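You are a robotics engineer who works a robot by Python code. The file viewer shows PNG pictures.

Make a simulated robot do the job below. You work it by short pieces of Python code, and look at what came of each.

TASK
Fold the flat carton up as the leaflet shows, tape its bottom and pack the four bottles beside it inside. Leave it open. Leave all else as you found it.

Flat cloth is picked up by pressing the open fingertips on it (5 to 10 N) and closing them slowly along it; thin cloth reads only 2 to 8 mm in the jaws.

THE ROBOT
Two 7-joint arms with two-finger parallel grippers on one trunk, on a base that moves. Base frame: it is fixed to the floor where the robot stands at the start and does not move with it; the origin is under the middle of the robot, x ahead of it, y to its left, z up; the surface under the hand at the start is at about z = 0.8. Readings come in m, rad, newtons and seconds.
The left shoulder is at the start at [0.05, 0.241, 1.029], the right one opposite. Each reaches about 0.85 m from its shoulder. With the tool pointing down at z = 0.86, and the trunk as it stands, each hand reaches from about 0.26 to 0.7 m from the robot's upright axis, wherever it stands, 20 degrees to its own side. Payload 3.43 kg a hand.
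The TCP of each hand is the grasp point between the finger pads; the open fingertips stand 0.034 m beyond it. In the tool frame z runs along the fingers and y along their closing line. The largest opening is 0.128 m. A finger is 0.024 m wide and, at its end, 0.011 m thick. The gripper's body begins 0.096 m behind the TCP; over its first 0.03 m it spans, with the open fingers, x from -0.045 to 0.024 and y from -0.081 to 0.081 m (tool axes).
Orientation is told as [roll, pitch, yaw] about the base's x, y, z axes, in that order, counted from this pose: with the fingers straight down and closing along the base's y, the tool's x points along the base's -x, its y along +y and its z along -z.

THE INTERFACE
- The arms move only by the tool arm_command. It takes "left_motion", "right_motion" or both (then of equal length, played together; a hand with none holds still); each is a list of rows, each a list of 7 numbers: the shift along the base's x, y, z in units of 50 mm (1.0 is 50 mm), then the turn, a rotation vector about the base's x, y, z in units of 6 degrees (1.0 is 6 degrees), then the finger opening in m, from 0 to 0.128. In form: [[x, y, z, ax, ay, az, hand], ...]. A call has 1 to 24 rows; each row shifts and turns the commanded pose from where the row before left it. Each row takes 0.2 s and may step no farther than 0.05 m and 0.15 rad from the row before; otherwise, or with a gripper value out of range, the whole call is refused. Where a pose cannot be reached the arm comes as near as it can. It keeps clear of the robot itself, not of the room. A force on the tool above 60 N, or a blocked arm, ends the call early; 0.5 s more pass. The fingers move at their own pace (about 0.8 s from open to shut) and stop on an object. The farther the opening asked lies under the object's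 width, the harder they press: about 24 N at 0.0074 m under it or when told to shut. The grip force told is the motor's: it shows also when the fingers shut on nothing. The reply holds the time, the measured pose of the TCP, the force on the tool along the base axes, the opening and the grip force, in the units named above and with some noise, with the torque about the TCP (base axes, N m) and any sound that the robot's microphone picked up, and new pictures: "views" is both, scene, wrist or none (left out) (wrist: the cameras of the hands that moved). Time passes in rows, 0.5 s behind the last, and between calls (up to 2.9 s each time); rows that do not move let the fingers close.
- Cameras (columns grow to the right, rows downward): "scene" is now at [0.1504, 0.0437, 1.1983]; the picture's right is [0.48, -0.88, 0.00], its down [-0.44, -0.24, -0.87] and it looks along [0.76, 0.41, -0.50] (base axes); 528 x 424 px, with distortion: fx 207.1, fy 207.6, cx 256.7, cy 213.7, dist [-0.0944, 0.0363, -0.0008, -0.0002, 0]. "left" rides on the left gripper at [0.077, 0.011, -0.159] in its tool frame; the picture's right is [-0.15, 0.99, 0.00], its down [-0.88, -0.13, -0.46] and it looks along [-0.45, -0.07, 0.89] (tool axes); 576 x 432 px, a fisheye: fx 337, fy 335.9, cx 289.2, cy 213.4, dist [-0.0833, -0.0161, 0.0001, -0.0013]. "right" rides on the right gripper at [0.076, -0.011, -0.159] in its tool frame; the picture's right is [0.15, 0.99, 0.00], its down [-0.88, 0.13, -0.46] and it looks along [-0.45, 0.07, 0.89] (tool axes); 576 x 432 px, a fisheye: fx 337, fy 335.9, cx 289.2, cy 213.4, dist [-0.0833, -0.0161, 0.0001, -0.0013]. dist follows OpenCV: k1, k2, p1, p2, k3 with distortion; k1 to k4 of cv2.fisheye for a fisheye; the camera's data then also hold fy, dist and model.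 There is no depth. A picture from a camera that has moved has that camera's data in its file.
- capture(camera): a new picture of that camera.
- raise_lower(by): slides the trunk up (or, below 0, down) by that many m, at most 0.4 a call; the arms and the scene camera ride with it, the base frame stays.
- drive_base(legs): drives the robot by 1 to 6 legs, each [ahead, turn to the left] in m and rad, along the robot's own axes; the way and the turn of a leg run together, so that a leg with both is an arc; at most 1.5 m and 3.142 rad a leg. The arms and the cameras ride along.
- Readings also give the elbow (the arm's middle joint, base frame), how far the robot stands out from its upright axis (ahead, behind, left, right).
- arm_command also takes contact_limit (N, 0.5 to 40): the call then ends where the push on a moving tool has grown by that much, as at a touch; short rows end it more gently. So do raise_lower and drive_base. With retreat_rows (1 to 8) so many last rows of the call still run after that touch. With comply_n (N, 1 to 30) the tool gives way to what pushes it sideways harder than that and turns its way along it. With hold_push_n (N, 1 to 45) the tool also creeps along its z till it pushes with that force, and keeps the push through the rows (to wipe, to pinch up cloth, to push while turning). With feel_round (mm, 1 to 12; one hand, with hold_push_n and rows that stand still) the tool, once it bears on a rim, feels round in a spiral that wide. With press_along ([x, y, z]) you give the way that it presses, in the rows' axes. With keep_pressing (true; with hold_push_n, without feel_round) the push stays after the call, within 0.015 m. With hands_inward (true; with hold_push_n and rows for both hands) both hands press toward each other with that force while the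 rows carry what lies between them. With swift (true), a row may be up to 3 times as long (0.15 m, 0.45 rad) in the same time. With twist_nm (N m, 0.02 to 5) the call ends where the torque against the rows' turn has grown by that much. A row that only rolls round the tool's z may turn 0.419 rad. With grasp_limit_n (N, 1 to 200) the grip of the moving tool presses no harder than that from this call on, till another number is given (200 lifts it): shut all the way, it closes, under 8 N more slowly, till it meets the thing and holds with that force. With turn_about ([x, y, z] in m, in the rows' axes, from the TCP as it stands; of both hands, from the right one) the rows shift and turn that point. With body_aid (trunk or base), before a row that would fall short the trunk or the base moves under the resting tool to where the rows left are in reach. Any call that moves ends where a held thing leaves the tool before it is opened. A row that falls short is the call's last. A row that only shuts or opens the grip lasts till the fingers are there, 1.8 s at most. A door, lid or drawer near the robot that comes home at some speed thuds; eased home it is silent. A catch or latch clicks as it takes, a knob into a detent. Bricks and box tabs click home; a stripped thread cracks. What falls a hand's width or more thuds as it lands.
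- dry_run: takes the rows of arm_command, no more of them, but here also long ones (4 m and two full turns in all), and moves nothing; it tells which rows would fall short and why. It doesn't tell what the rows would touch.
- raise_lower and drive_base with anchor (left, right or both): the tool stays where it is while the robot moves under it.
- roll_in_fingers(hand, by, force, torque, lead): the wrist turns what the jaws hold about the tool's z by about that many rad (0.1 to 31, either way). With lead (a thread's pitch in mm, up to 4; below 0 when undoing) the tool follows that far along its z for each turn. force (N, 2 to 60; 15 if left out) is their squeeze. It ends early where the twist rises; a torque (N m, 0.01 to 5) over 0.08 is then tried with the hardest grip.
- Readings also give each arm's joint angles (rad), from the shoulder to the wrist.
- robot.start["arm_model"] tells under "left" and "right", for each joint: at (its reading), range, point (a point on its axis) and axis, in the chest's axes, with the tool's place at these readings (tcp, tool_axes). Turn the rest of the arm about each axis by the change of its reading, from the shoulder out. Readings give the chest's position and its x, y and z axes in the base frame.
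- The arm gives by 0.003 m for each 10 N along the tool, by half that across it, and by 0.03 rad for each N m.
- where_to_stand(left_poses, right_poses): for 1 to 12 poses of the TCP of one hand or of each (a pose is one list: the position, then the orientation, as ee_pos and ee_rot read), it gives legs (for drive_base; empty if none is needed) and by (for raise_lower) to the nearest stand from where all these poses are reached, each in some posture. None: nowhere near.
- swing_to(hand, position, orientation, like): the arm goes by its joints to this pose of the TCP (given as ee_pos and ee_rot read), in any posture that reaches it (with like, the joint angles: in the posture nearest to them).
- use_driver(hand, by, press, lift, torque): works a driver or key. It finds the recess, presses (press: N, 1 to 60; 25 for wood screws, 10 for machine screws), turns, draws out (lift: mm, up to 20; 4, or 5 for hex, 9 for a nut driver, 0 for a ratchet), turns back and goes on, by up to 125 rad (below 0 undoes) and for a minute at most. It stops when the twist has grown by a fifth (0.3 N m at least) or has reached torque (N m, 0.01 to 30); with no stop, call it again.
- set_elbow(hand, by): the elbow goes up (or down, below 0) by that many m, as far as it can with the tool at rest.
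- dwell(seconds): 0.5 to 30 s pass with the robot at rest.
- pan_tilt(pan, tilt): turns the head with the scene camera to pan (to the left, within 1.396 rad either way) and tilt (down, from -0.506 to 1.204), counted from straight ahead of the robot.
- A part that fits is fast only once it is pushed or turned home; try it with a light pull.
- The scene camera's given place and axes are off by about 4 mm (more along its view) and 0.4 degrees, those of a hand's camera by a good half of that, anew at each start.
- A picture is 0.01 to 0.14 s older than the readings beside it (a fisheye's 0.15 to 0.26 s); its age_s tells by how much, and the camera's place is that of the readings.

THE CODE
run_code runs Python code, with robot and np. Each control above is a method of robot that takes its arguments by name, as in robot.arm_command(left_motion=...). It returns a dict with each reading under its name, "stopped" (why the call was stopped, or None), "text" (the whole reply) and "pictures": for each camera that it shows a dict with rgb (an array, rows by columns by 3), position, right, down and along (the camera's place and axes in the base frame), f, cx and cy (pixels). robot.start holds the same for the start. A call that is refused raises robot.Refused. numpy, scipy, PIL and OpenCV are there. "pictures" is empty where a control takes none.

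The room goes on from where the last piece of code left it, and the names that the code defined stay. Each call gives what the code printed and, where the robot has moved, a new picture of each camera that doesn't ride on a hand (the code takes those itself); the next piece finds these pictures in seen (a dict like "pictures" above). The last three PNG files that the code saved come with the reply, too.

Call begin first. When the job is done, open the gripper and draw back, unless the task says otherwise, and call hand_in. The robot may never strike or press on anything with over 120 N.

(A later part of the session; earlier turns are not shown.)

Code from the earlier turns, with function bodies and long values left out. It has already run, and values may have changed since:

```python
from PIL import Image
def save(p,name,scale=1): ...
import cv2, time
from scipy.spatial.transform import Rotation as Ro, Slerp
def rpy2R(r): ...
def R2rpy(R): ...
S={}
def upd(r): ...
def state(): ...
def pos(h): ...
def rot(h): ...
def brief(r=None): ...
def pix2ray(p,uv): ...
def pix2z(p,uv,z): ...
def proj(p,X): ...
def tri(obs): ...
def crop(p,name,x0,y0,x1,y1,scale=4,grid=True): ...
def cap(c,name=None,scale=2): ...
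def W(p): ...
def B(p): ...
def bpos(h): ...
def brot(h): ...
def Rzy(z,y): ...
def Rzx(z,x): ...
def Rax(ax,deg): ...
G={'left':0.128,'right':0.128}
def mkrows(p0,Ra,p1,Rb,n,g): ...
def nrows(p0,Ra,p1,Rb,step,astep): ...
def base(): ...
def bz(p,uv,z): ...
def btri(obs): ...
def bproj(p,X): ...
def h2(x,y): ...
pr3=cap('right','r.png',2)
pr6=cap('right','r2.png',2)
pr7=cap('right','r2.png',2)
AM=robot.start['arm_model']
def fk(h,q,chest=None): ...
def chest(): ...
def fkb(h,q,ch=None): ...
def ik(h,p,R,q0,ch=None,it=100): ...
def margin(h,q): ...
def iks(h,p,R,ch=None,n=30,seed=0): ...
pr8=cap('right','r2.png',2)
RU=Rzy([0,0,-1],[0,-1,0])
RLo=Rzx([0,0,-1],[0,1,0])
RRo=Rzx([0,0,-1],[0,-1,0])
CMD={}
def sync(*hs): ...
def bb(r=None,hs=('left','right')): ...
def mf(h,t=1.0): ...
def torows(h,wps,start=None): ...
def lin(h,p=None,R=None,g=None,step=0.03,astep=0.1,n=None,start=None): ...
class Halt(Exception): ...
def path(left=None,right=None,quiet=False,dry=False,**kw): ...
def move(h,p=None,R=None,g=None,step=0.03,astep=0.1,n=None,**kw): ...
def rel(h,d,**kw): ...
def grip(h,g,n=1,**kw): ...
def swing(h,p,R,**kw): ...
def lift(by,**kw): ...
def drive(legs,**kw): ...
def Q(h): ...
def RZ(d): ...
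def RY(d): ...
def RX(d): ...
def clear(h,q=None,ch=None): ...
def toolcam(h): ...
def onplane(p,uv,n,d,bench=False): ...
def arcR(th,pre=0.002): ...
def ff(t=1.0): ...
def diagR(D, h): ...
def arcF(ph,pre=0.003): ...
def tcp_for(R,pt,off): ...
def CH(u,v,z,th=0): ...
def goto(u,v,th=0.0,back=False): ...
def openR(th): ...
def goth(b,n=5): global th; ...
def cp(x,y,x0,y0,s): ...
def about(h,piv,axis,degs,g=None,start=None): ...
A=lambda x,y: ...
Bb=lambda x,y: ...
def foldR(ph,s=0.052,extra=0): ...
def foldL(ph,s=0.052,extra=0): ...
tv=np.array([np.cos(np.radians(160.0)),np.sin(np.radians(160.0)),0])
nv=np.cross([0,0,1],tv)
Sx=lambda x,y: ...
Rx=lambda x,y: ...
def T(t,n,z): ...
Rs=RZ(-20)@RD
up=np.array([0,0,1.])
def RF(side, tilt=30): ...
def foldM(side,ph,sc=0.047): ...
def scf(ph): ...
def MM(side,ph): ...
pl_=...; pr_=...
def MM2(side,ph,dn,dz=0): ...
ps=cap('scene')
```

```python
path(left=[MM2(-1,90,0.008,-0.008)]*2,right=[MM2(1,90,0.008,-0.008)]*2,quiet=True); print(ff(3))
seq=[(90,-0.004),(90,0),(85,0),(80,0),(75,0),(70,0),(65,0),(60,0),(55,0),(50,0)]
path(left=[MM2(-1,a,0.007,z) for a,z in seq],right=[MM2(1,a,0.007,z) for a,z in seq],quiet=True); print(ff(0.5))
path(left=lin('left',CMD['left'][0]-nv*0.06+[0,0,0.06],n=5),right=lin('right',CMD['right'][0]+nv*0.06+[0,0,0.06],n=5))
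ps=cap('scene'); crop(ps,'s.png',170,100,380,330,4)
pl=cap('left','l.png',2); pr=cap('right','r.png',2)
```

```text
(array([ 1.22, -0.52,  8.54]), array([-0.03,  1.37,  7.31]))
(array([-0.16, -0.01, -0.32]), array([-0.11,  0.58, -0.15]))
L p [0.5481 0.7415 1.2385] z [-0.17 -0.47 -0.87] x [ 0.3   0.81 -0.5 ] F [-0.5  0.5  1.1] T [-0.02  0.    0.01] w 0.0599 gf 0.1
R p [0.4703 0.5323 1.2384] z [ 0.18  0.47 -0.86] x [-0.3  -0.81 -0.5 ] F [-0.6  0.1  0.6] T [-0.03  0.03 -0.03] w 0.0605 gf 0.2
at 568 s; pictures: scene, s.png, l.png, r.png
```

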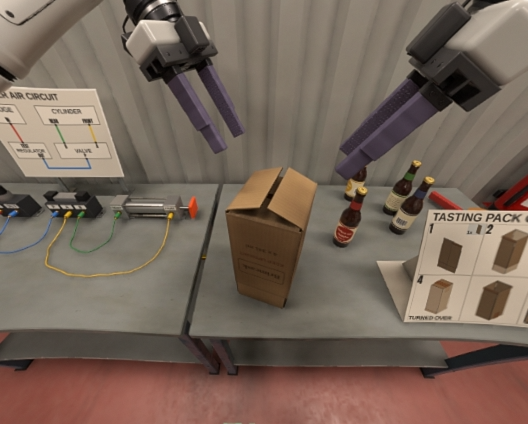

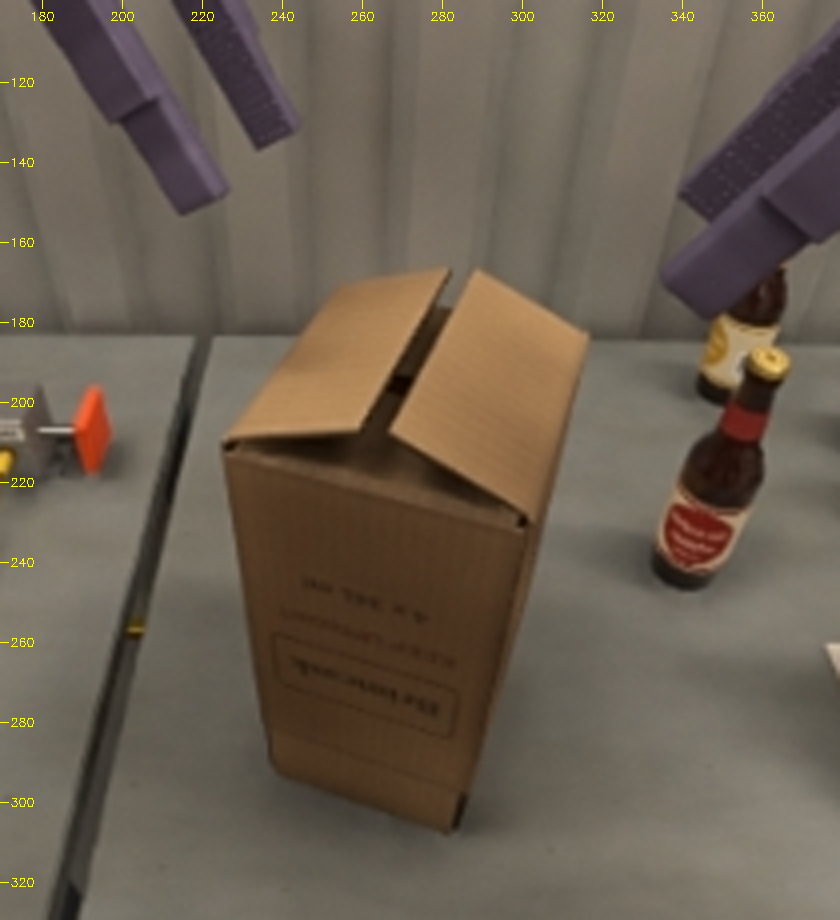

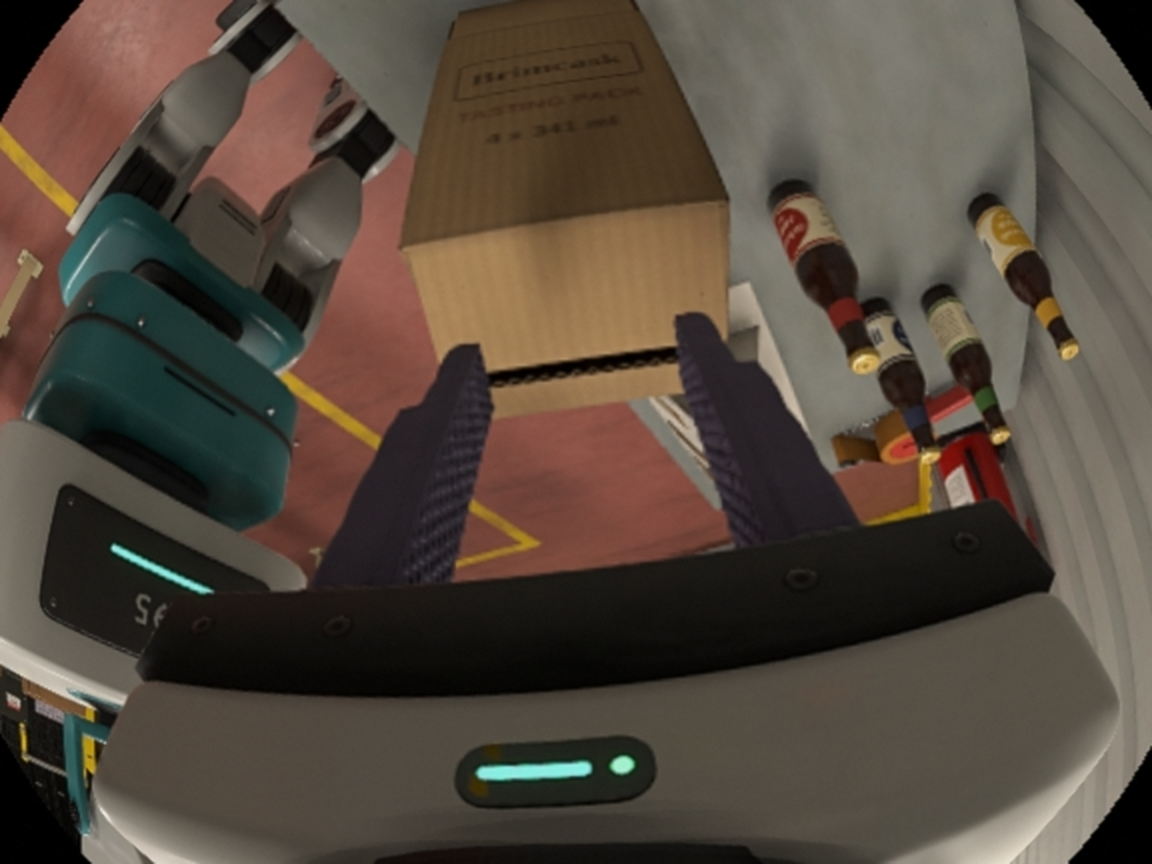

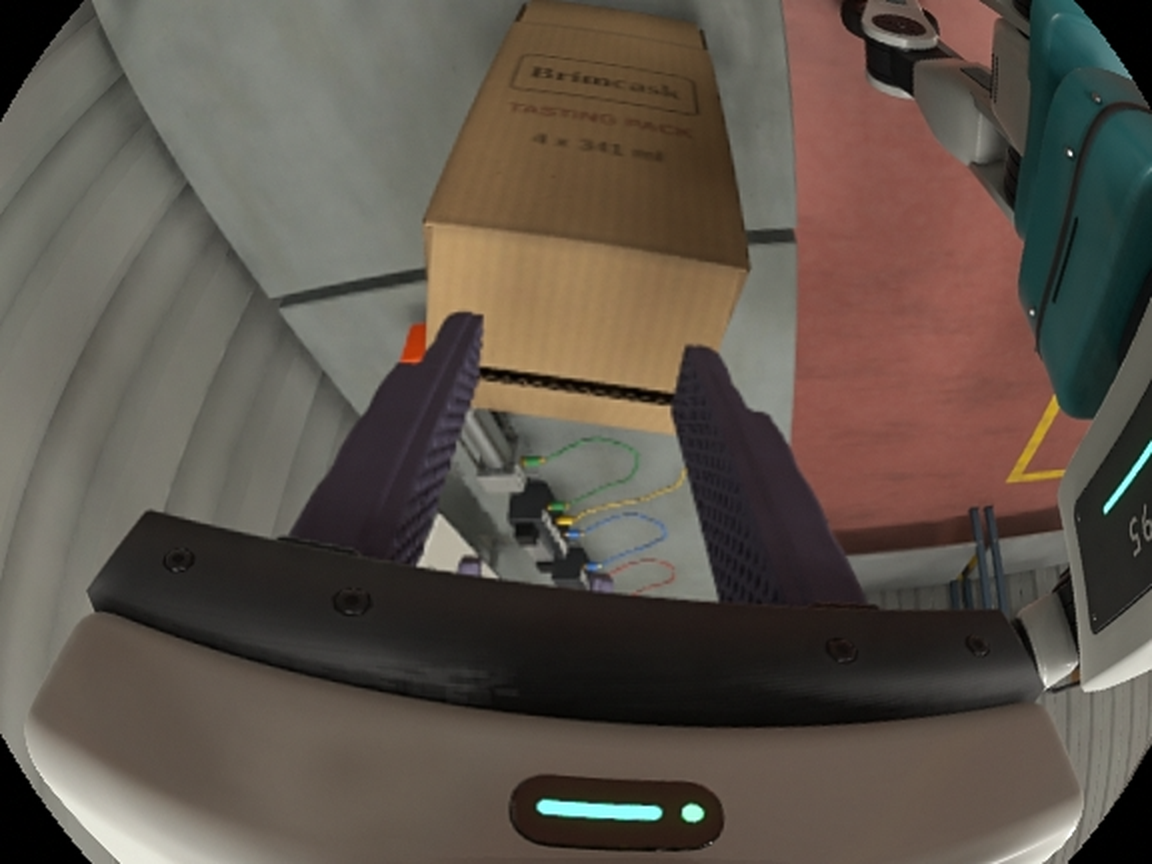

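```python
def iktrack(h,poses,q0,ch):
    q=np.array(q0); out=[]
    for p,R in poses:
        q,e=ik(h,p,R,q,ch)
        # push away from limits in the null space
        for _ in range(15):
            c,Rc=ch; pc,Rq,P,A_=fk(h,q); J=np.r_[np.cross(A_,pc-P).T,A_.T]
            N=np.eye(7)-np.linalg.pinv(J)@J; rg=np.array(AM[h]['range']); m=margin(h,q)
            gq=-np.sign(q-rg.mean(1))*np.exp(-m/0.2)
            dq=N@gq*0.1
            q2,e2=ik(h,p,R,q+dq,ch)
            if e2<1e-3: q,e=q2,e2
        out.append((q.copy(),e))
    return out
G0=np.array([0.6186,-0.1468,0.828]); a0=np.array([0.978,-0.209,0]);a0/=np.linalg.norm(a0); t0=np.cross(up,a0); RG0=np.stack([a0,t0,up],1)
hd=np.array([0.936,0.353,0]); beta=np.radians(48)
Rgr=Rzx(hd*np.cos(beta)-up*np.sin(beta),hd*np.sin(beta)+up*np.cos(beta)); pgr=np.array([0.80,-0.125,0.836])+hd*0.04
Rrel=RG0.T@Rgr; prel=RG0.T@(pgr-G0); print(prel,Rrel)
def gunpose(o,ang,tv_=None):
    tt=tv if tv_ is None else tv_
    r=np.radians(ang); a=up*np.cos(r)+tt*np.sin(r); t=-up*np.sin(r)+tt*np.cos(r); RG=np.stack([a,t,np.cross(a,t)],1)
    return o+RG@prel,RG@Rrel
for ch in(CH(0.08,-0.05,1.2),CH(0.08,-0.05,1.1),CH(0.05,-0.1,1.1,10)):
    s=iks('right',pgr,Rgr,ch,n=25); print(ch[0]); 
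    for m,q in s[:4]: print('  ',round(m,2),q.round(2),clear('right',q,ch)['leaf'])
keys=[(T(-0.085,0,-0.05),-35),(T(-0.085,0,0.0),-20),(T(-0.06,0,0.013),5),(T(0.07,0,0.013),25),(T(0.085,0,0),45),(T(0.085,0,-0.05),55)]
for ch in(CH(-0.03,0.66,1.22),CH(0.0,0.72,1.22),CH(0.0,0.6,1.22),CH(0,0.72,1.15)):
    print(ch[0]); poses=[gunpose(o,a) for o,a in keys]
    s=iks('right',*poses[2],ch,n=25); seen_=[]
    for m,q in s:
        key=(np.sign(q[5]),round(q[6]/2))
        if key in seen_: continue
        seen_.append(key)
        tr_=iktrack('right',poses[2::-1],q,ch)[::-1]+iktrack('right',poses[3:],q,ch)
        print('  ',q.round(2),[(round(margin('right',qq).min(),2),int(margin('right',qq).argmin())+1) if e<1e-3 else 'X' for qq,e in tr_])
```

```text
[0.2065 0.0809 0.008 ] [[ 0.6251  0.5406  0.563 ]
 [ 0.4017 -0.8413  0.3618]
 [ 0.6693  0.     -0.743 ]]
[ 0.08 -0.05  1.2 ]
   0.41 [ 1.29  0.01 -1.79  0.45 -1.64  0.5   0.2 ] 0.057
   0.38 [ 1.12 -0.03 -0.98  0.45 -2.33  0.67  0.06] 0.055
   0.11 [ 1.03 -0.29  0.37  0.45 -0.22 -0.75  2.77] 0.024
   0.08 [ 1.04 -0.12 -0.41  0.45 -2.78  0.74 -0.11] 0.045
[ 0.08 -0.05  1.1 ]
   0.56 [ 1.47  0.16 -1.72  0.77 -1.79  0.68  0.4 ] 0.081
   0.5 [ 1.2   0.1  -0.99  0.77 -2.36  0.93  0.22] 0.08
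   0.28 [ 1.56  0.13 -1.97  0.77  1.57 -0.59 -2.72] 0.077
   0.25 [ 1.43  0.16 -1.61  0.77  1.26 -0.73 -2.76] 0.083
[ 0.05 -0.1   1.1 ]
   0.68 [ 1.44  0.27 -1.63  0.79 -1.92  0.73  0.5 ] 0.09
   0.39 [ 1.51  0.26 -1.83  0.79  1.37 -0.66 -2.61] 0.087
   0.34 [ 1.4   0.28 -1.53  0.79  1.14 -0.77 -2.66] 0.091
   0.17 [ 1.7   0.15 -2.4   0.79 -1.22  0.44  0.5 ] 0.074
[-0.03  0.66  1.22]
   [ 1.09  0.5  -0.85  1.44 -0.08  0.93 -2.3 ] [(np.float64(0.75), 2), (np.float64(0.8), 2), (np.float64(0.71), 7), (np.float64(0.45), 4), (np.float64(0.35), 4), (np.float64(0.31), 7)]
   [ 0.85  0.09 -0.21  1.44  2.25 -1.16  1.33] [(np.float64(0.44), 2), (np.float64(0.47), 2), (np.float64(0.5), 2), (np.float64(0.45), 4), (np.float64(0.35), 4), (np.float64(0.38), 4)]
   [ 1.43  0.63 -1.41  1.44 -2.63 -1.    0.45] [(np.float64(0.67), 5), (np.float64(0.56), 5), (np.float64(0.34), 5), (np.float64(0.28), 5), (np.float64(0.27), 5), (np.float64(0.29), 5)]
[0.   0.72 1.22]
   [ 0.82  0.43 -0.37  1.6  -0.52  1.04 -1.92] [(np.float64(0.76), 2), (np.float64(0.79), 2), (np.float64(0.83), 2), (np.float64(0.3), 4), (np.float64(0.19), 4), (np.float64(0.22), 4)]
   [ 0.76  0.19 -0.1   1.6   2.29 -1.2   1.44] [(np.float64(0.53), 5), (np.float64(0.54), 5), (np.float64(0.57), 5), (np.float64(0.3), 4), (np.float64(0.19), 4), (np.float64(0.22), 4)]
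   [ 2.07  0.67 -2.38  1.6  -2.   -1.43  0.11] [(np.float64(0.53), 3), (np.float64(0.47), 3), (np.float64(0.36), 3), (np.float64(0.3), 4), (np.float64(0.19), 4), (np.float64(0.22), 4)]
[0.   0.6  1.22]
   [ 1.07  0.41 -0.88  1.55 -0.12  0.76 -2.34] [(np.float64(0.69), 2), (np.float64(0.74), 2), (np.float64(0.67), 7), (np.float64(0.42), 4), (np.float64(0.34), 4), (np.float64(0.36), 7)]
   [ 0.8   0.03 -0.33  1.55  2.2  -1.01  1.33] [(np.float64(0.38), 2), (np.float64(0.42), 2), (np.float64(0.45), 2), (np.float64(0.42), 4), (np.float64(0.34), 4), (np.float64(0.37), 4)]
   [ 1.47  0.56 -1.48  1.55 -2.5  -0.87  0.27] [(np.float64(0.75), 5), (np.float64(0.65), 5), (np.float64(0.43), 5), (np.float64(0.4), 5), (np.float64(0.34), 4), (np.float64(0.36), 5)]
[0.   0.72 1.15]
   [ 1.    0.47 -0.44  1.58 -0.46  0.94 -1.84] [(np.float64(0.81), 2), (np.float64(0.83), 2), (np.float64(0.87), 2), (np.float64(0.31), 4), (np.float64(0.18), 4), (np.float64(0.16), 4)]
   [ 0.92  0.18 -0.1   1.58  2.24 -1.14  1.58] [(np.float64(0.56), 2), (np.float64(0.57), 2), (np.float64(0.59), 2), (np.float64(0.31), 4), (np.float64(0.18), 4), (np.float64(0.16), 4)]
   [ 2.18  0.7  -2.31  1.58 -1.98 -1.34  0.25] [(np.float64(0.54), 3), (np.float64(0.48), 3), (np.float64(0.4), 3), (np.float64(0.31), 4), (np.float64(0.18), 4), (np.float64(0.16), 4)]
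at 568 s; pictures: none, as the robot has not moved
```

```python
path(left=lin('left',[0.45,0.92,1.28],RY(-20)@RLo,n=8),right=lin('right',[0.45,0.45,1.28],RY(-20)@RRo,n=8))
drive([[-0.35,0]])
b=base()
Rpre=RZ(0)@RY(-42)@RU
ch=chest(); pp=np.array([b[0]+0.58,b[1]-0.22,1.2])
q,e=ik('right',pp,Rpre,[1.8,0.5,-1.63,1.5,-1.92,1.0,0.5],ch); print(q,e)
swing('right',pp,Rpre,like=[float(x) for x in q]); print(Q('right'))
G['right']=0.07; grip('right',0.07,quiet=True)
goto(-0.25,-0.1)
print(S['stands out'])
```

```text
L p [0.4478 0.9188 1.2788] z [ 0.35 -0.   -0.94] x [ 0.  1. -0.] F [ 0.1  1.3 -0.5] T [-0.04  0.02  0.  ] w 0.0599 gf 0.0
R p [0.4522 0.4497 1.2784] z [ 0.34  0.   -0.94] x [ 0. -1. -0.] F [ 0.7 -0.2  0.5] T [-0.    0.01  0.01] w 0.0605 gf 0.1
base [-0.3072  0.6604  0.0263] None
[ 1.9892  0.8662 -1.5763  1.8319 -1.8434  1.403   1.0109] 1.8687467782630927e-06
R p [0.2717 0.4412 1.199 ] z [ 0.67  0.   -0.74] x [0.74 0.   0.67] F [ 0.4  0.3 -0.1] T [-0.01 -0.   -0.03] w 0.0605 gf 0.1
[ 1.948  0.869 -1.527  1.838 -1.864  1.426  1.005]
base [-0.2303 -0.1003 -0.0427] None
[0.609, 0.28, 0.538, 0.528]
at 592 s; pictures: scene
```

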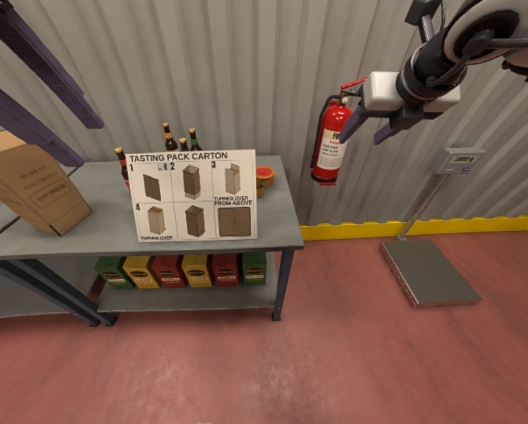

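```python
rel('left',[-0.03,0,0.04],quiet=True)
drive([[0,0.17],[0.29,0]])
lift(-0.07); bb()
move('right',pgr-Rgr[:,2]*0.10+[0,-0.03,0.12],Rgr); print(Q('right'),clear('right'))
g1=cap('right','r.png',2)
move('right',pgr-Rgr[:,2]*0.10+[0,0,0.02],Rgr); print(Q('right'),clear('right'))
g2=cap('right','r2.png',2)
```

```text
base [ 0.0503 -0.0621  0.1213] None
chest [ 0.0538 -0.0636  1.1443] None
L p [0.3989 0.2196 1.2475] z [ 0.34  0.03 -0.94] x [-0.09  1.    0.  ] F [-0.6  0.2 -0.9] T [ 0.   -0.01 -0.03] w 0.0599 gf 0.0
R p [ 0.654  -0.2251  1.1303] z [ 0.67  0.07 -0.74] x [0.74 0.07 0.67] F [0.8 0.3 1.3] T [-0.02 -0.02  0.02] w 0.0696 gf 0.1
R p [ 0.7744 -0.1639  1.0316] z [ 0.62  0.24 -0.74] x [0.7  0.26 0.67] F [-0.6  0.6 -0.6] T [ 0.05 -0.01  0.01] w 0.0696 gf 0.1
[ 1.677  0.623 -1.545  1.332 -1.871  1.031  0.56 ] {'leaf': 0.108, 'red': 0.487, 'blue': 0.258, 'green': 0.278, 'yellow': 0.44, 'tab': 0.255}
R p [ 0.773  -0.1318  0.9292] z [ 0.62  0.24 -0.74] x [0.69 0.26 0.67] F [ 0.   0.  -0.2] T [-0.02 -0.01  0.  ] w 0.0696 gf 0.1
[ 1.529  0.55  -1.63   1.314 -2.039  0.874  0.712] {'leaf': 0.07, 'red': 0.437, 'blue': 0.208, 'green': 0.232, 'yellow': 0.395, 'tab': 0.155}
at 601 s; pictures: scene, r.png, r2.png
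```

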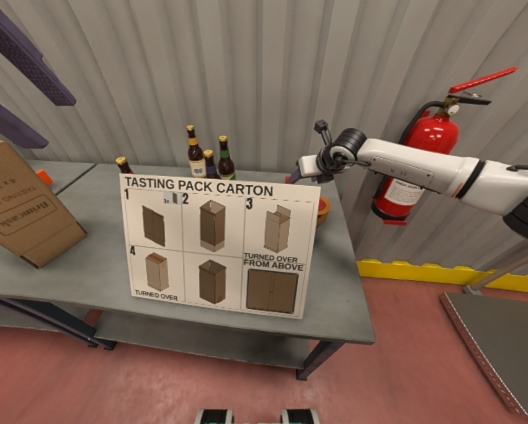

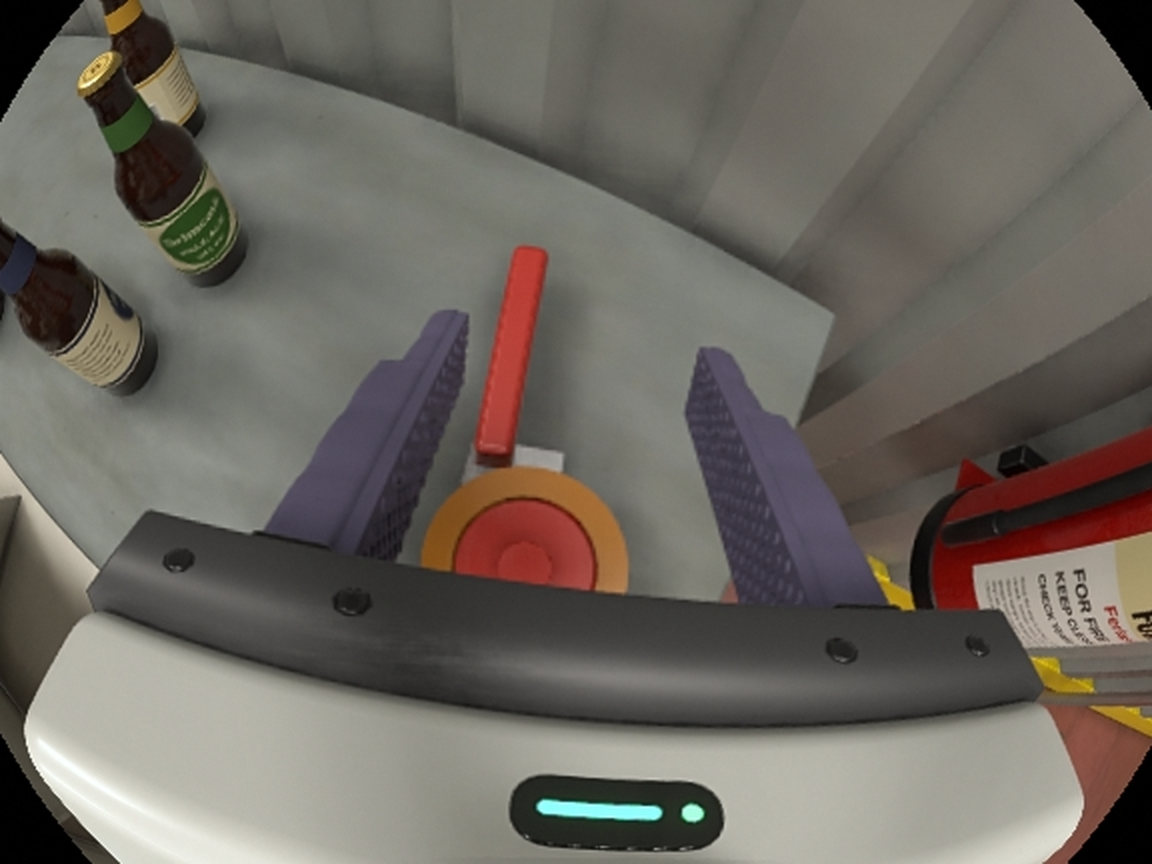

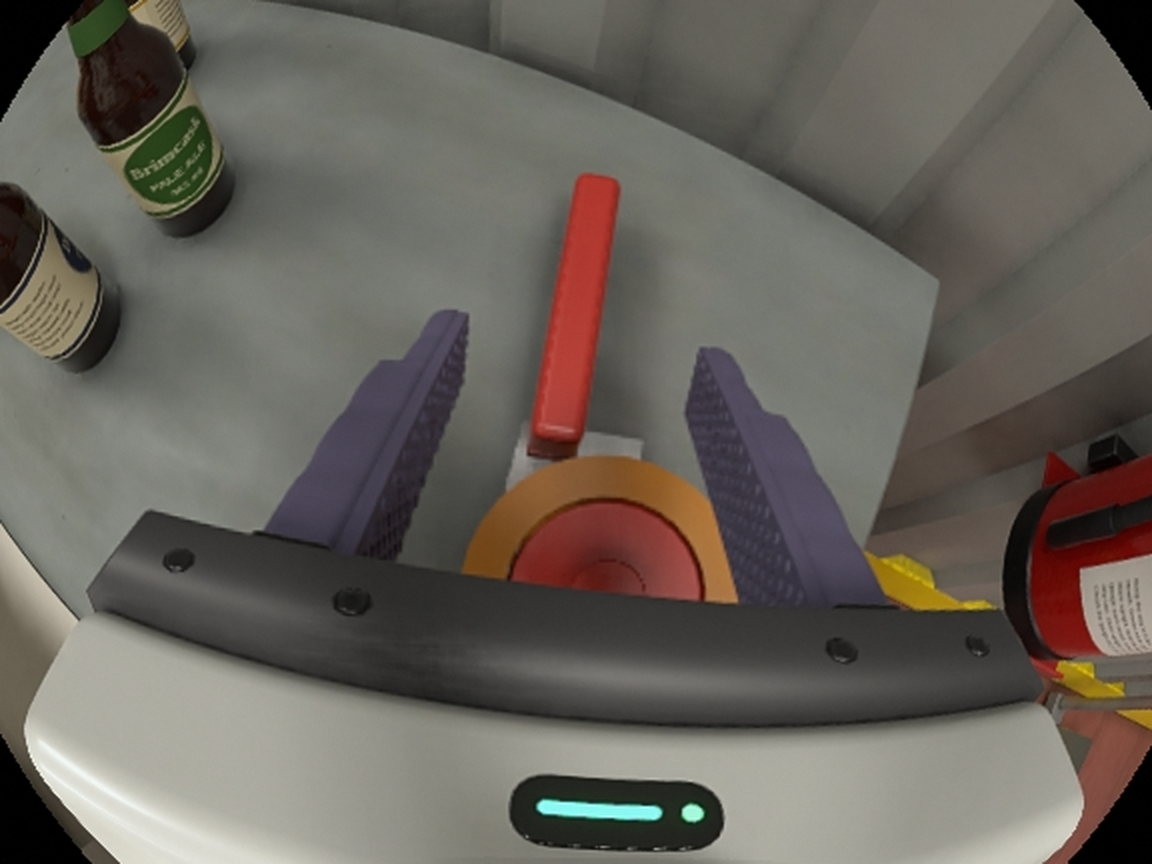

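```python
he=btri([(g1,h2(531,247)),(g2,h2(599,176)),(pr7,h2(716,527)),(pr8,h2(934,463))]); print(he)
hs=btri([(g1,h2(494,452)),(g2,h2(557,440)),(pr7,h2(734,380)),(pr8,h2(860,322))]); print(hs)
print(btri([(g1,h2(531,247)),(g2,h2(599,176))]),btri([(g1,h2(494,452)),(g2,h2(557,440))]))
print('w',bz(g2,h2(556,300),0.843),bz(g2,h2(604,305),0.843))
print('plate',bz(g2,h2(521,424),0.803),bz(g2,h2(643,438),0.803))
print('roller',btri([(pr3,h2(578,113)),(pr6,h2(862,48)),(pr7,h2(828,108)),(pr8,h2(738,36))]))
print('hub',btri([(pr3,h2(527,247)),(pr6,h2(721,217)),(pr7,h2(696,307)),(pr8,h2(773,280)),(g1,h2(525,568))]))
crop(pr8,'a.png',320,0,420,100,10)
crop(pr6,'b.png',360,0,460,70,10)
```

```text
(array([ 0.9083, -0.0852,  0.8437]), [0.004, 0.0039, 0.0039, 0.011])
(array([ 0.7864, -0.1252,  0.8421]), [0.0019, 0.0026, 0.0031, 0.0058])
(array([ 0.9165, -0.0782,  0.8284]), [0.001, 0.001]) (array([ 0.7901, -0.122 ,  0.8219]), [0.0015, 0.0015])
w [[ 0.8371 -0.0958  0.843 ]] [[ 0.845  -0.1144  0.843 ]]
plate [[ 0.7924 -0.1042  0.803 ]] [[ 0.813  -0.1563  0.803 ]]
roller (array([ 0.6196, -0.1467,  0.8547]), [0.0009, 0.0012, 0.0028, 0.0029])
hub (array([ 0.7382, -0.1702,  0.8559]), [0.0015, 0.0006, 0.0028, 0.004, 0.0023])
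at 601 s; pictures: a.png, b.png
```

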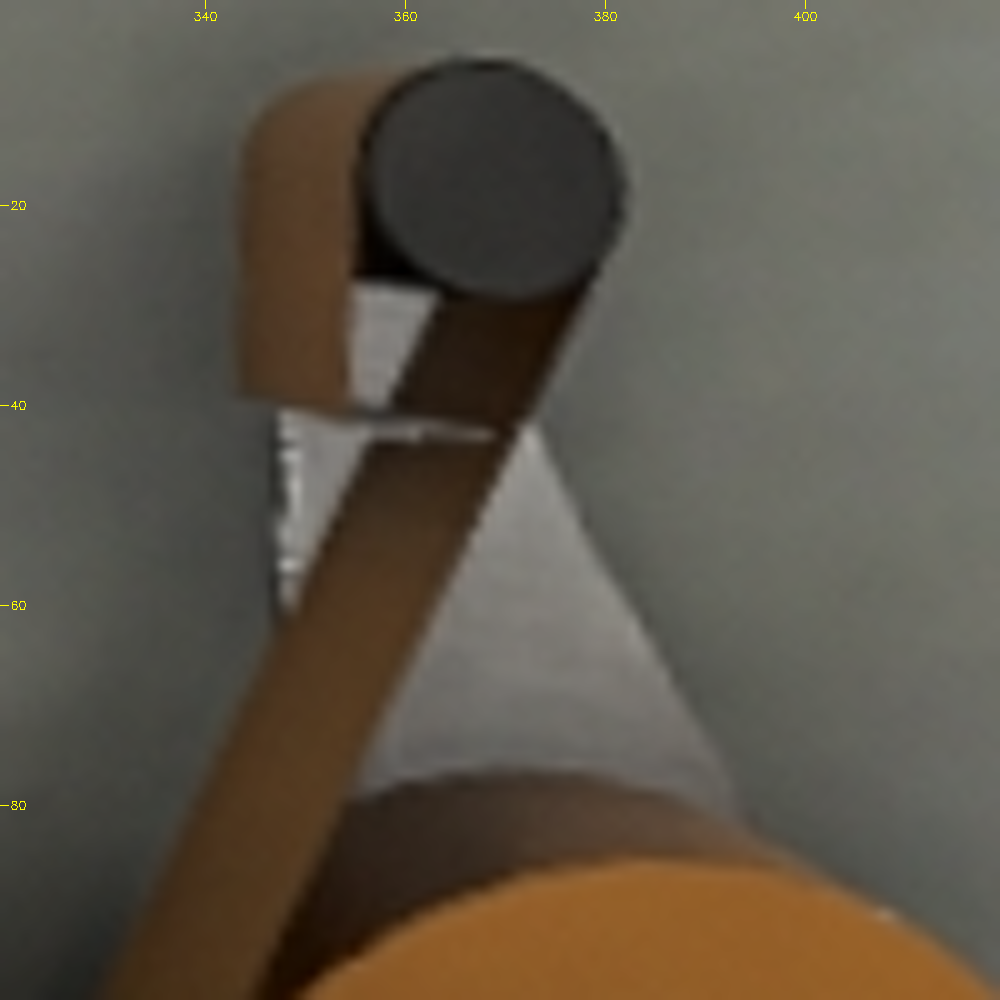

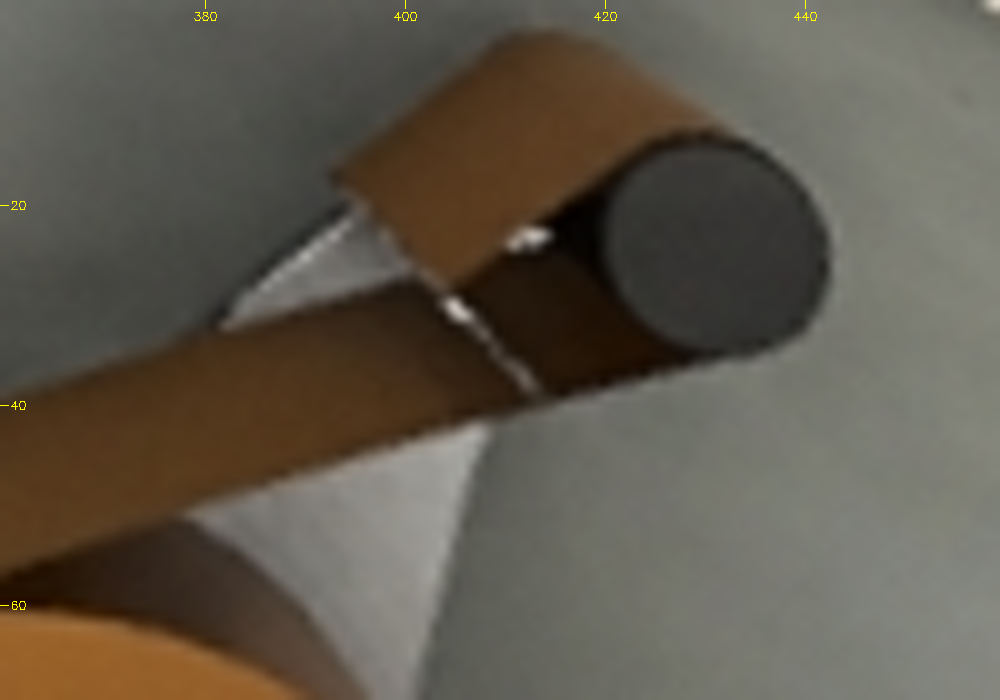

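```python
G0=np.array([0.6196,-0.1467,0.829]); a0=np.array([0.7372,-0.1708,0.829])-G0; print(np.linalg.norm(a0)); a0/=np.linalg.norm(a0); t0=np.cross(up,a0); RG0=np.stack([a0,t0,up],1)
def gf(p,uv,z,c): 
    x=bz(p,uv,z)[0]-bz(p,c,0.855)[0]; return (RG0.T@x)[:2].round(4)
c8=cp(495,178,320,0,10); c6=cp(717,245,360,0,10)
for nm,uv in dict(rl=(362,178),rr=(628,190),rt=(485,58),tail=(352,408),blade2=(497,435)).items(): print(nm,gf(pr8,cp(*uv,320,0,10),0.854,c8))
for nm,uv in dict(tail=(447,290),blade2=(538,392),rt=(700,132)).items(): print(nm,gf(pr6,cp(*uv,360,0,10),0.854,c6))
print('roll',[gf(pr8,h2(*uv),0.853,c8) for uv in((868,270),(662,275),(765,172),(758,376))])
hA=bz(g2,h2(557,440),0.841)[0]; hB=bz(g2,h2(599,176),0.841)[0]; hd=(hB-hA)/np.linalg.norm(hB-hA); print(hA,hB,hd,RG0.T@(hA-G0),RG0.T@(hB-G0))
beta=np.radians(48)
Rgr=Rzx(hd*np.cos(beta)-up*np.sin(beta),hd*np.sin(beta)+up*np.cos(beta)); pgr=hA+hd*0.042; pgr[2]=0.8365
move('right',pgr-Rgr[:,2]*0.06,Rgr,g=0.05,quiet=True); sync('right')
move('right',pgr-Rgr[:,2]*0.05,Rgr,quiet=True)
r=move('right',pgr,Rgr,step=0.005,contact_limit=3); print(clear('right'))
g3=cap('right','r.png',2)
```

```text
0.12004403358767975
rl [-0.0012 -0.0118]
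rr [0.0022 0.0126]
rt [-0.012   0.0019]
tail [ 0.0208 -0.0172]
blade2 [ 0.0249 -0.0045]
tail [ 0.0223 -0.0167]
blade2 [ 0.0252 -0.0033]
rt [-0.0087 -0.0082]
roll [array([0.1262, 0.0513]), array([ 0.1094, -0.0555]), array([0.0678, 0.0011]), array([ 0.1748, -0.0148])]
[ 0.7843 -0.1239  0.841 ] [ 0.907 -0.082  0.841] [0.9463 0.3234 0.    ] [0.1567 0.0554 0.012 ] [0.2685 0.1211 0.012 ]
R p [ 0.8242 -0.1124  0.8351] z [ 0.64  0.22 -0.74] x [0.7  0.24 0.67] F [-0.3  0.2 -0.2] T [-0.02  0.02  0.01] w 0.0504 gf 0.1
{'leaf': 0.076, 'red': 0.412, 'blue': 0.17, 'green': 0.178, 'yellow': 0.344, 'tab': 0.06}
at 606 s; pictures: scene, r.png
```

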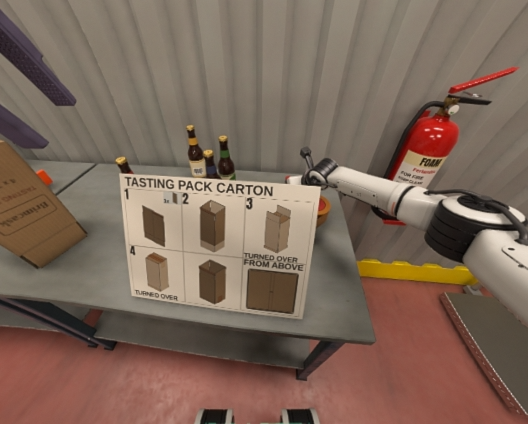

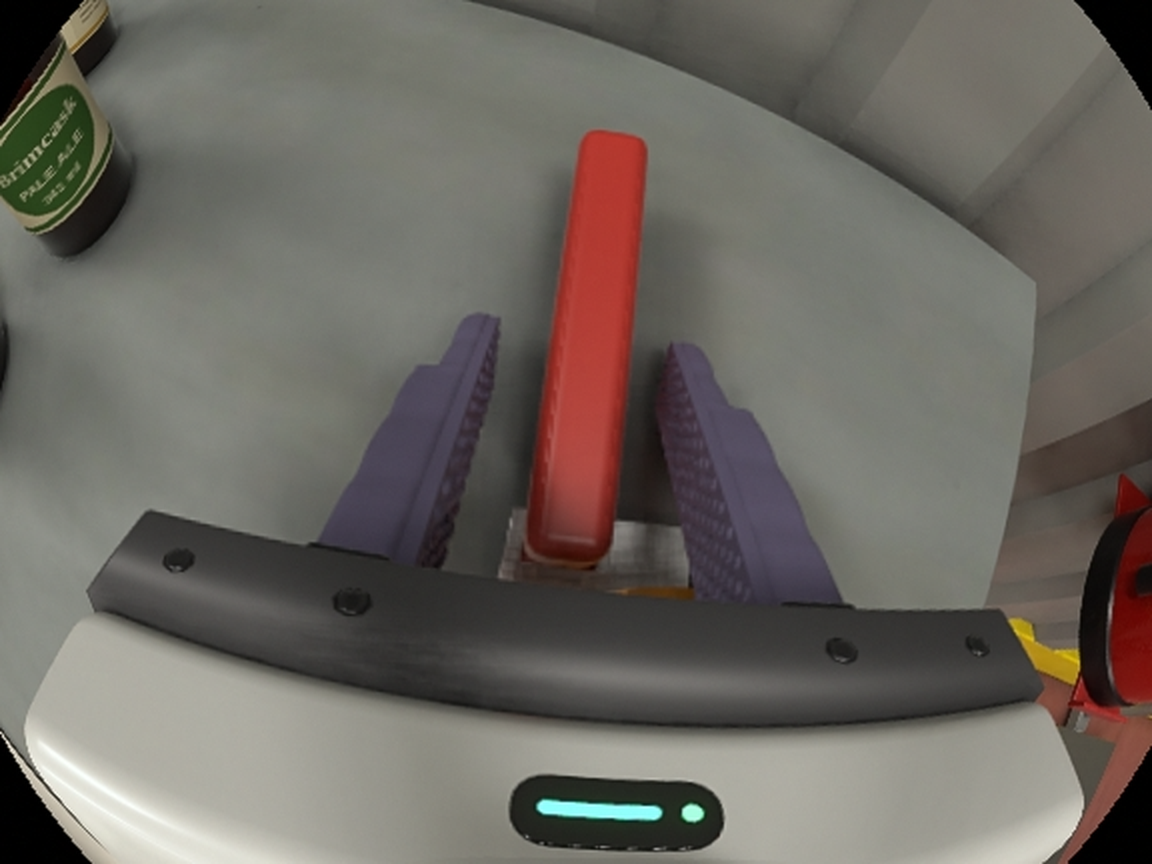

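```python
grip('right',0.0,n=3); sync('right'); print(ff())
pG=bpos('right'); RGh=brot('right'); QG=Q('right').copy(); BG=base().copy(); CG=chest()[0].copy()
Rrel=RG0.T@RGh; prel=RG0.T@(pG-G0); print(prel,QG)
g4=cap('right')
rel('right',[0,0,0.015],step=0.004); print(ff(1),B(S['right_wrist_torque']))
g5=cap('right','r.png',2)
print(ff(2),B(S['right_wrist_torque']))
g6=cap('right')
Image.fromarray(np.hstack([g['rgb'][40:320,230:360] for g in(g4,g5,g6)])).resize((1170,840),Image.LANCZOS).save('a.png')
```

```text
R p [ 0.8241 -0.1128  0.8352] z [ 0.64  0.22 -0.74] x [0.7  0.24 0.67] F [ 1.  -1.3  1.7] T [-0.09  0.49  0.12] w 0.0217 gf 24.5
(array([ 0.09, -0.  , -0.19]), array([-0.27,  0.08,  0.39]))
[0.1939 0.0746 0.0062] [ 1.354  0.3   -1.63   0.843 -2.032  0.668  0.572]
R p [ 0.8237 -0.1136  0.8477] z [ 0.63  0.22 -0.74] x [0.7  0.24 0.67] F [ 0.1  0.  -3.1] T [ 0.19 -0.32  0.  ] w 0.0216 gf 23.9
(array([ 0.04, -0.1 ,  0.03]), array([ 0.2 ,  0.16, -4.2 ])) [ 0.2187 -0.3029  0.01  ]
(array([0.1 , 0.1 , 0.06]), array([ 0.07, -0.16, -4.16])) [ 0.1683 -0.3109  0.    ]
at 614 s; pictures: scene, r.png, a.png
```

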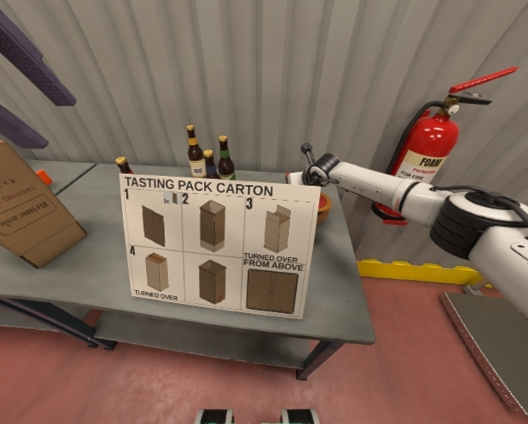

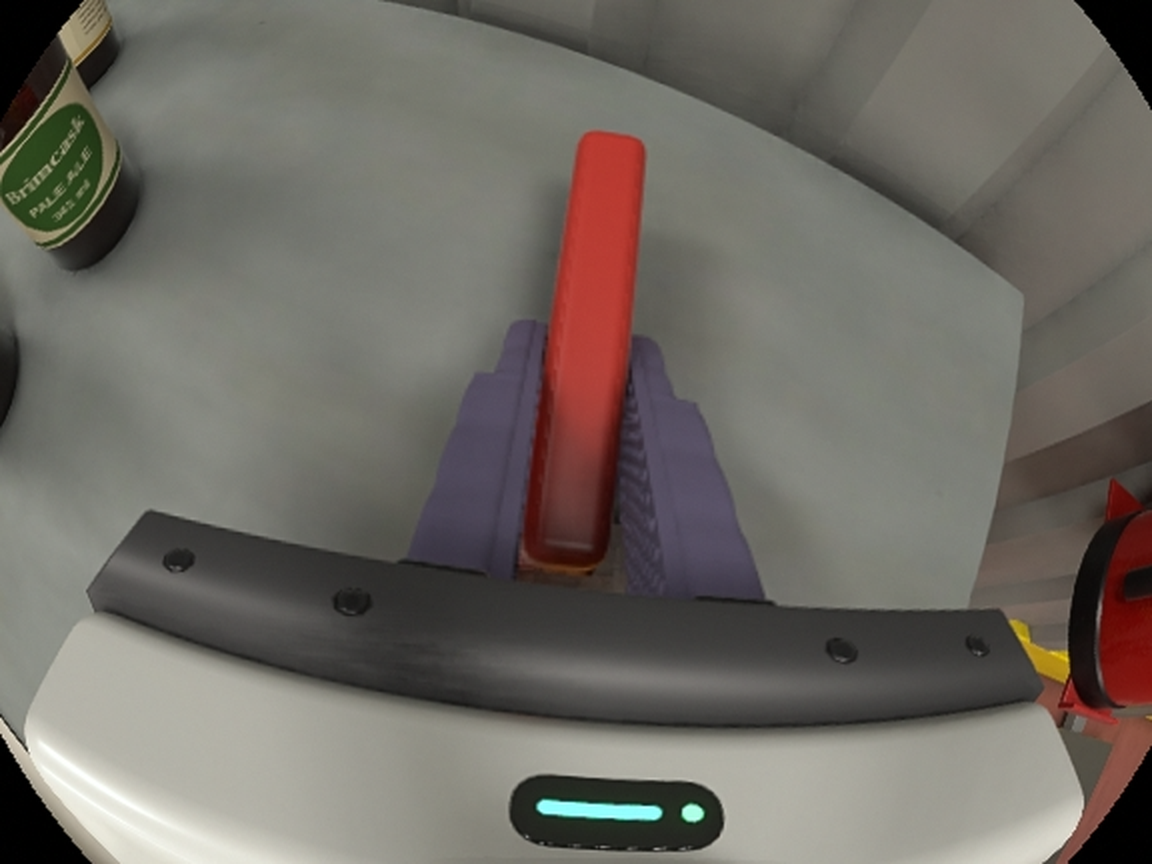

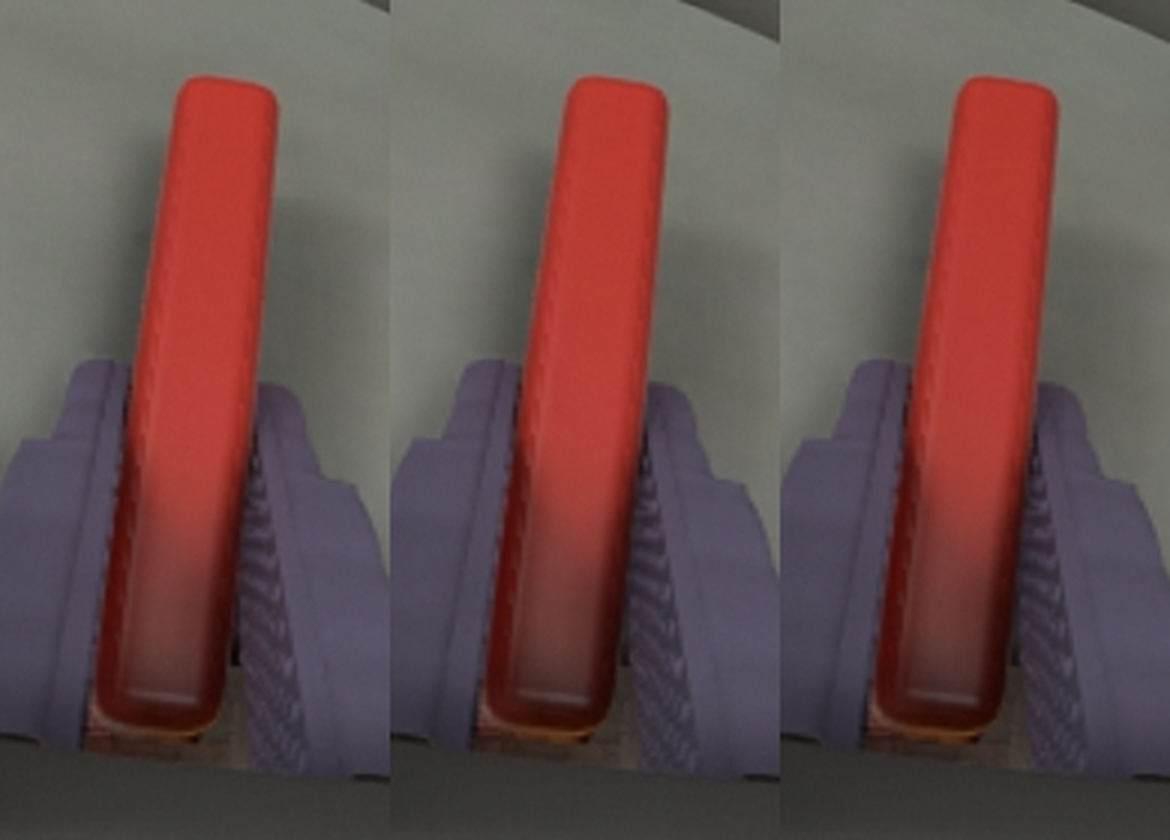

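```python
def gun_now():
    RG=brot('right')@Rrel.T; return bpos('right')-RG@prel,RG
def gun_cmd():
    p,R=CMD['right']; RG=R@Rrel.T; return p-RG@prel,RG
def glin(o1,RG1,step=0.02,astep=0.07,n=None,start=None):
    o0,Ra=start or gun_cmd()
    n=n or nrows(o0,Ra,o1,RG1,step,astep); rv=Ro.from_matrix(RG1@Ra.T).as_rotvec(); w=[]
    for k in range(1,n+1):
        RG=Ro.from_rotvec(rv*k/n).as_matrix()@Ra; o=o0+(np.array(o1)-o0)*k/n
        w.append((o+RG@prel,RG@Rrel,0.0))
    return w
def RGang(ang,tt=None):
    tt=tv if tt is None else tt
    r=np.radians(ang); a=up*np.cos(r)+tt*np.sin(r); t=-up*np.sin(r)+tt*np.cos(r); return np.stack([a,t,np.cross(a,t)],1)
rel('right',[0,-0.04,0.1],step=0.015,quiet=True)
rel('right',[-0.02,-0.03,0.13],step=0.02,quiet=True); print(clear('right'))
lift(0.075); print(gun_now()[0])
drive([[-0.33,0]])
b=base(); o,RG=gun_now(); print(o,b)
tgt=np.array([b[0]+0.5,b[1]-0.03,1.2])
w=glin(tgt,RGang(0,np.array([np.cos(np.radians(150)),np.sin(np.radians(150)),0])))
bb(); r=path(right=w,dry=True)
```

```text
{'leaf': 0.155, 'red': 0.516, 'blue': 0.289, 'green': 0.299, 'yellow': 0.454, 'tab': 0.306}
chest [ 0.0542 -0.064   1.219 ] None
[ 0.5994 -0.2172  1.1484]
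base [-0.2657 -0.0998  0.1203] None
[ 0.2793 -0.2574  1.1494] [-0.2657 -0.0998  0.1203]
L p [0.0805 0.1798 1.323 ] z [ 0.35  0.03 -0.94] x [-0.09  1.   -0.  ] F [-0.1  0.3 -0.2] T [0.01 0.01 0.03] w 0.0599 gf 0.0
R p [ 0.4843 -0.2234  1.1549] z [ 0.64  0.21 -0.74] x [0.7  0.24 0.67] F [-0.2 -0.1 -4.3] T [ 0.18 -0.34 -0.01] w 0.0216 gf 23.8
every row is in reach
at 622 s; pictures: scene
```

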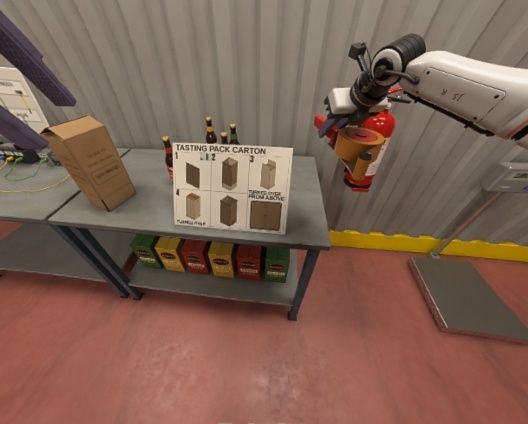

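```python
path(right=w); print(Q('right'),ff(),B(S['right_wrist_torque']))
g7=cap('right','r.png',1.5)
o,RG=gun_now()
r=upd(robot.pan_tilt(pan=0.0,tilt=0.3)); ps=r['pictures']['scene']
def overlay(p,name,pts_list,box=None,scale=3):
    x0,y0,x1,y1=box or (0,0,p['rgb'].shape[1],p['rgb'].shape[0])
    im=cv2.resize(p['rgb'][y0:y1,x0:x1],None,fx=scale,fy=scale,interpolation=cv2.INTER_CUBIC).copy()
    for pts in pts_list:
        uv=(bproj(p,pts)-[x0,y0]+0.5)*scale
        cv2.polylines(im,[np.round(uv*8).astype(np.int32)],False,(0,255,255),1,cv2.LINE_AA,3)
    Image.fromarray(im).save(name)
def gunwire():
    o,RG=gun_now(); th_=np.linspace(0,2*np.pi,33); L=[]
    for c,r_,zs in(((0,0),0.012,(-0.025,0.026)),((0.12,0),0.054,(0.024,))):
        for z in zs: L.append(o+np.stack([c[0]+r_*np.cos(th_),c[1]+r_*np.sin(th_),0*th_+z],1)@RG.T)
    L.append(o+np.array([[0.0215,-0.017,-0.025],[0.0215,-0.017,0.025]])@RG.T)
    return L
overlay(ps,'s.png',gunwire(),(150,60,400,330),4)
```

```text
R p [ 0.1657 -0.0971  1.3957] z [0.07 0.81 0.59] x [-0.66 -0.4   0.64] F [-0.2 -0.2 -4. ] T [0.09 0.22 0.04] w 0.0216 gf 23.5
[ 1.098  0.869 -0.867  2.096 -2.478 -0.3    0.265] (array([ 0.08, -0.13,  0.1 ]), array([ 0.11,  0.27, -4.28])) [ 0.1286  0.2288 -0.05  ]
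at 631 s; pictures: scene, r.png, s.png
```

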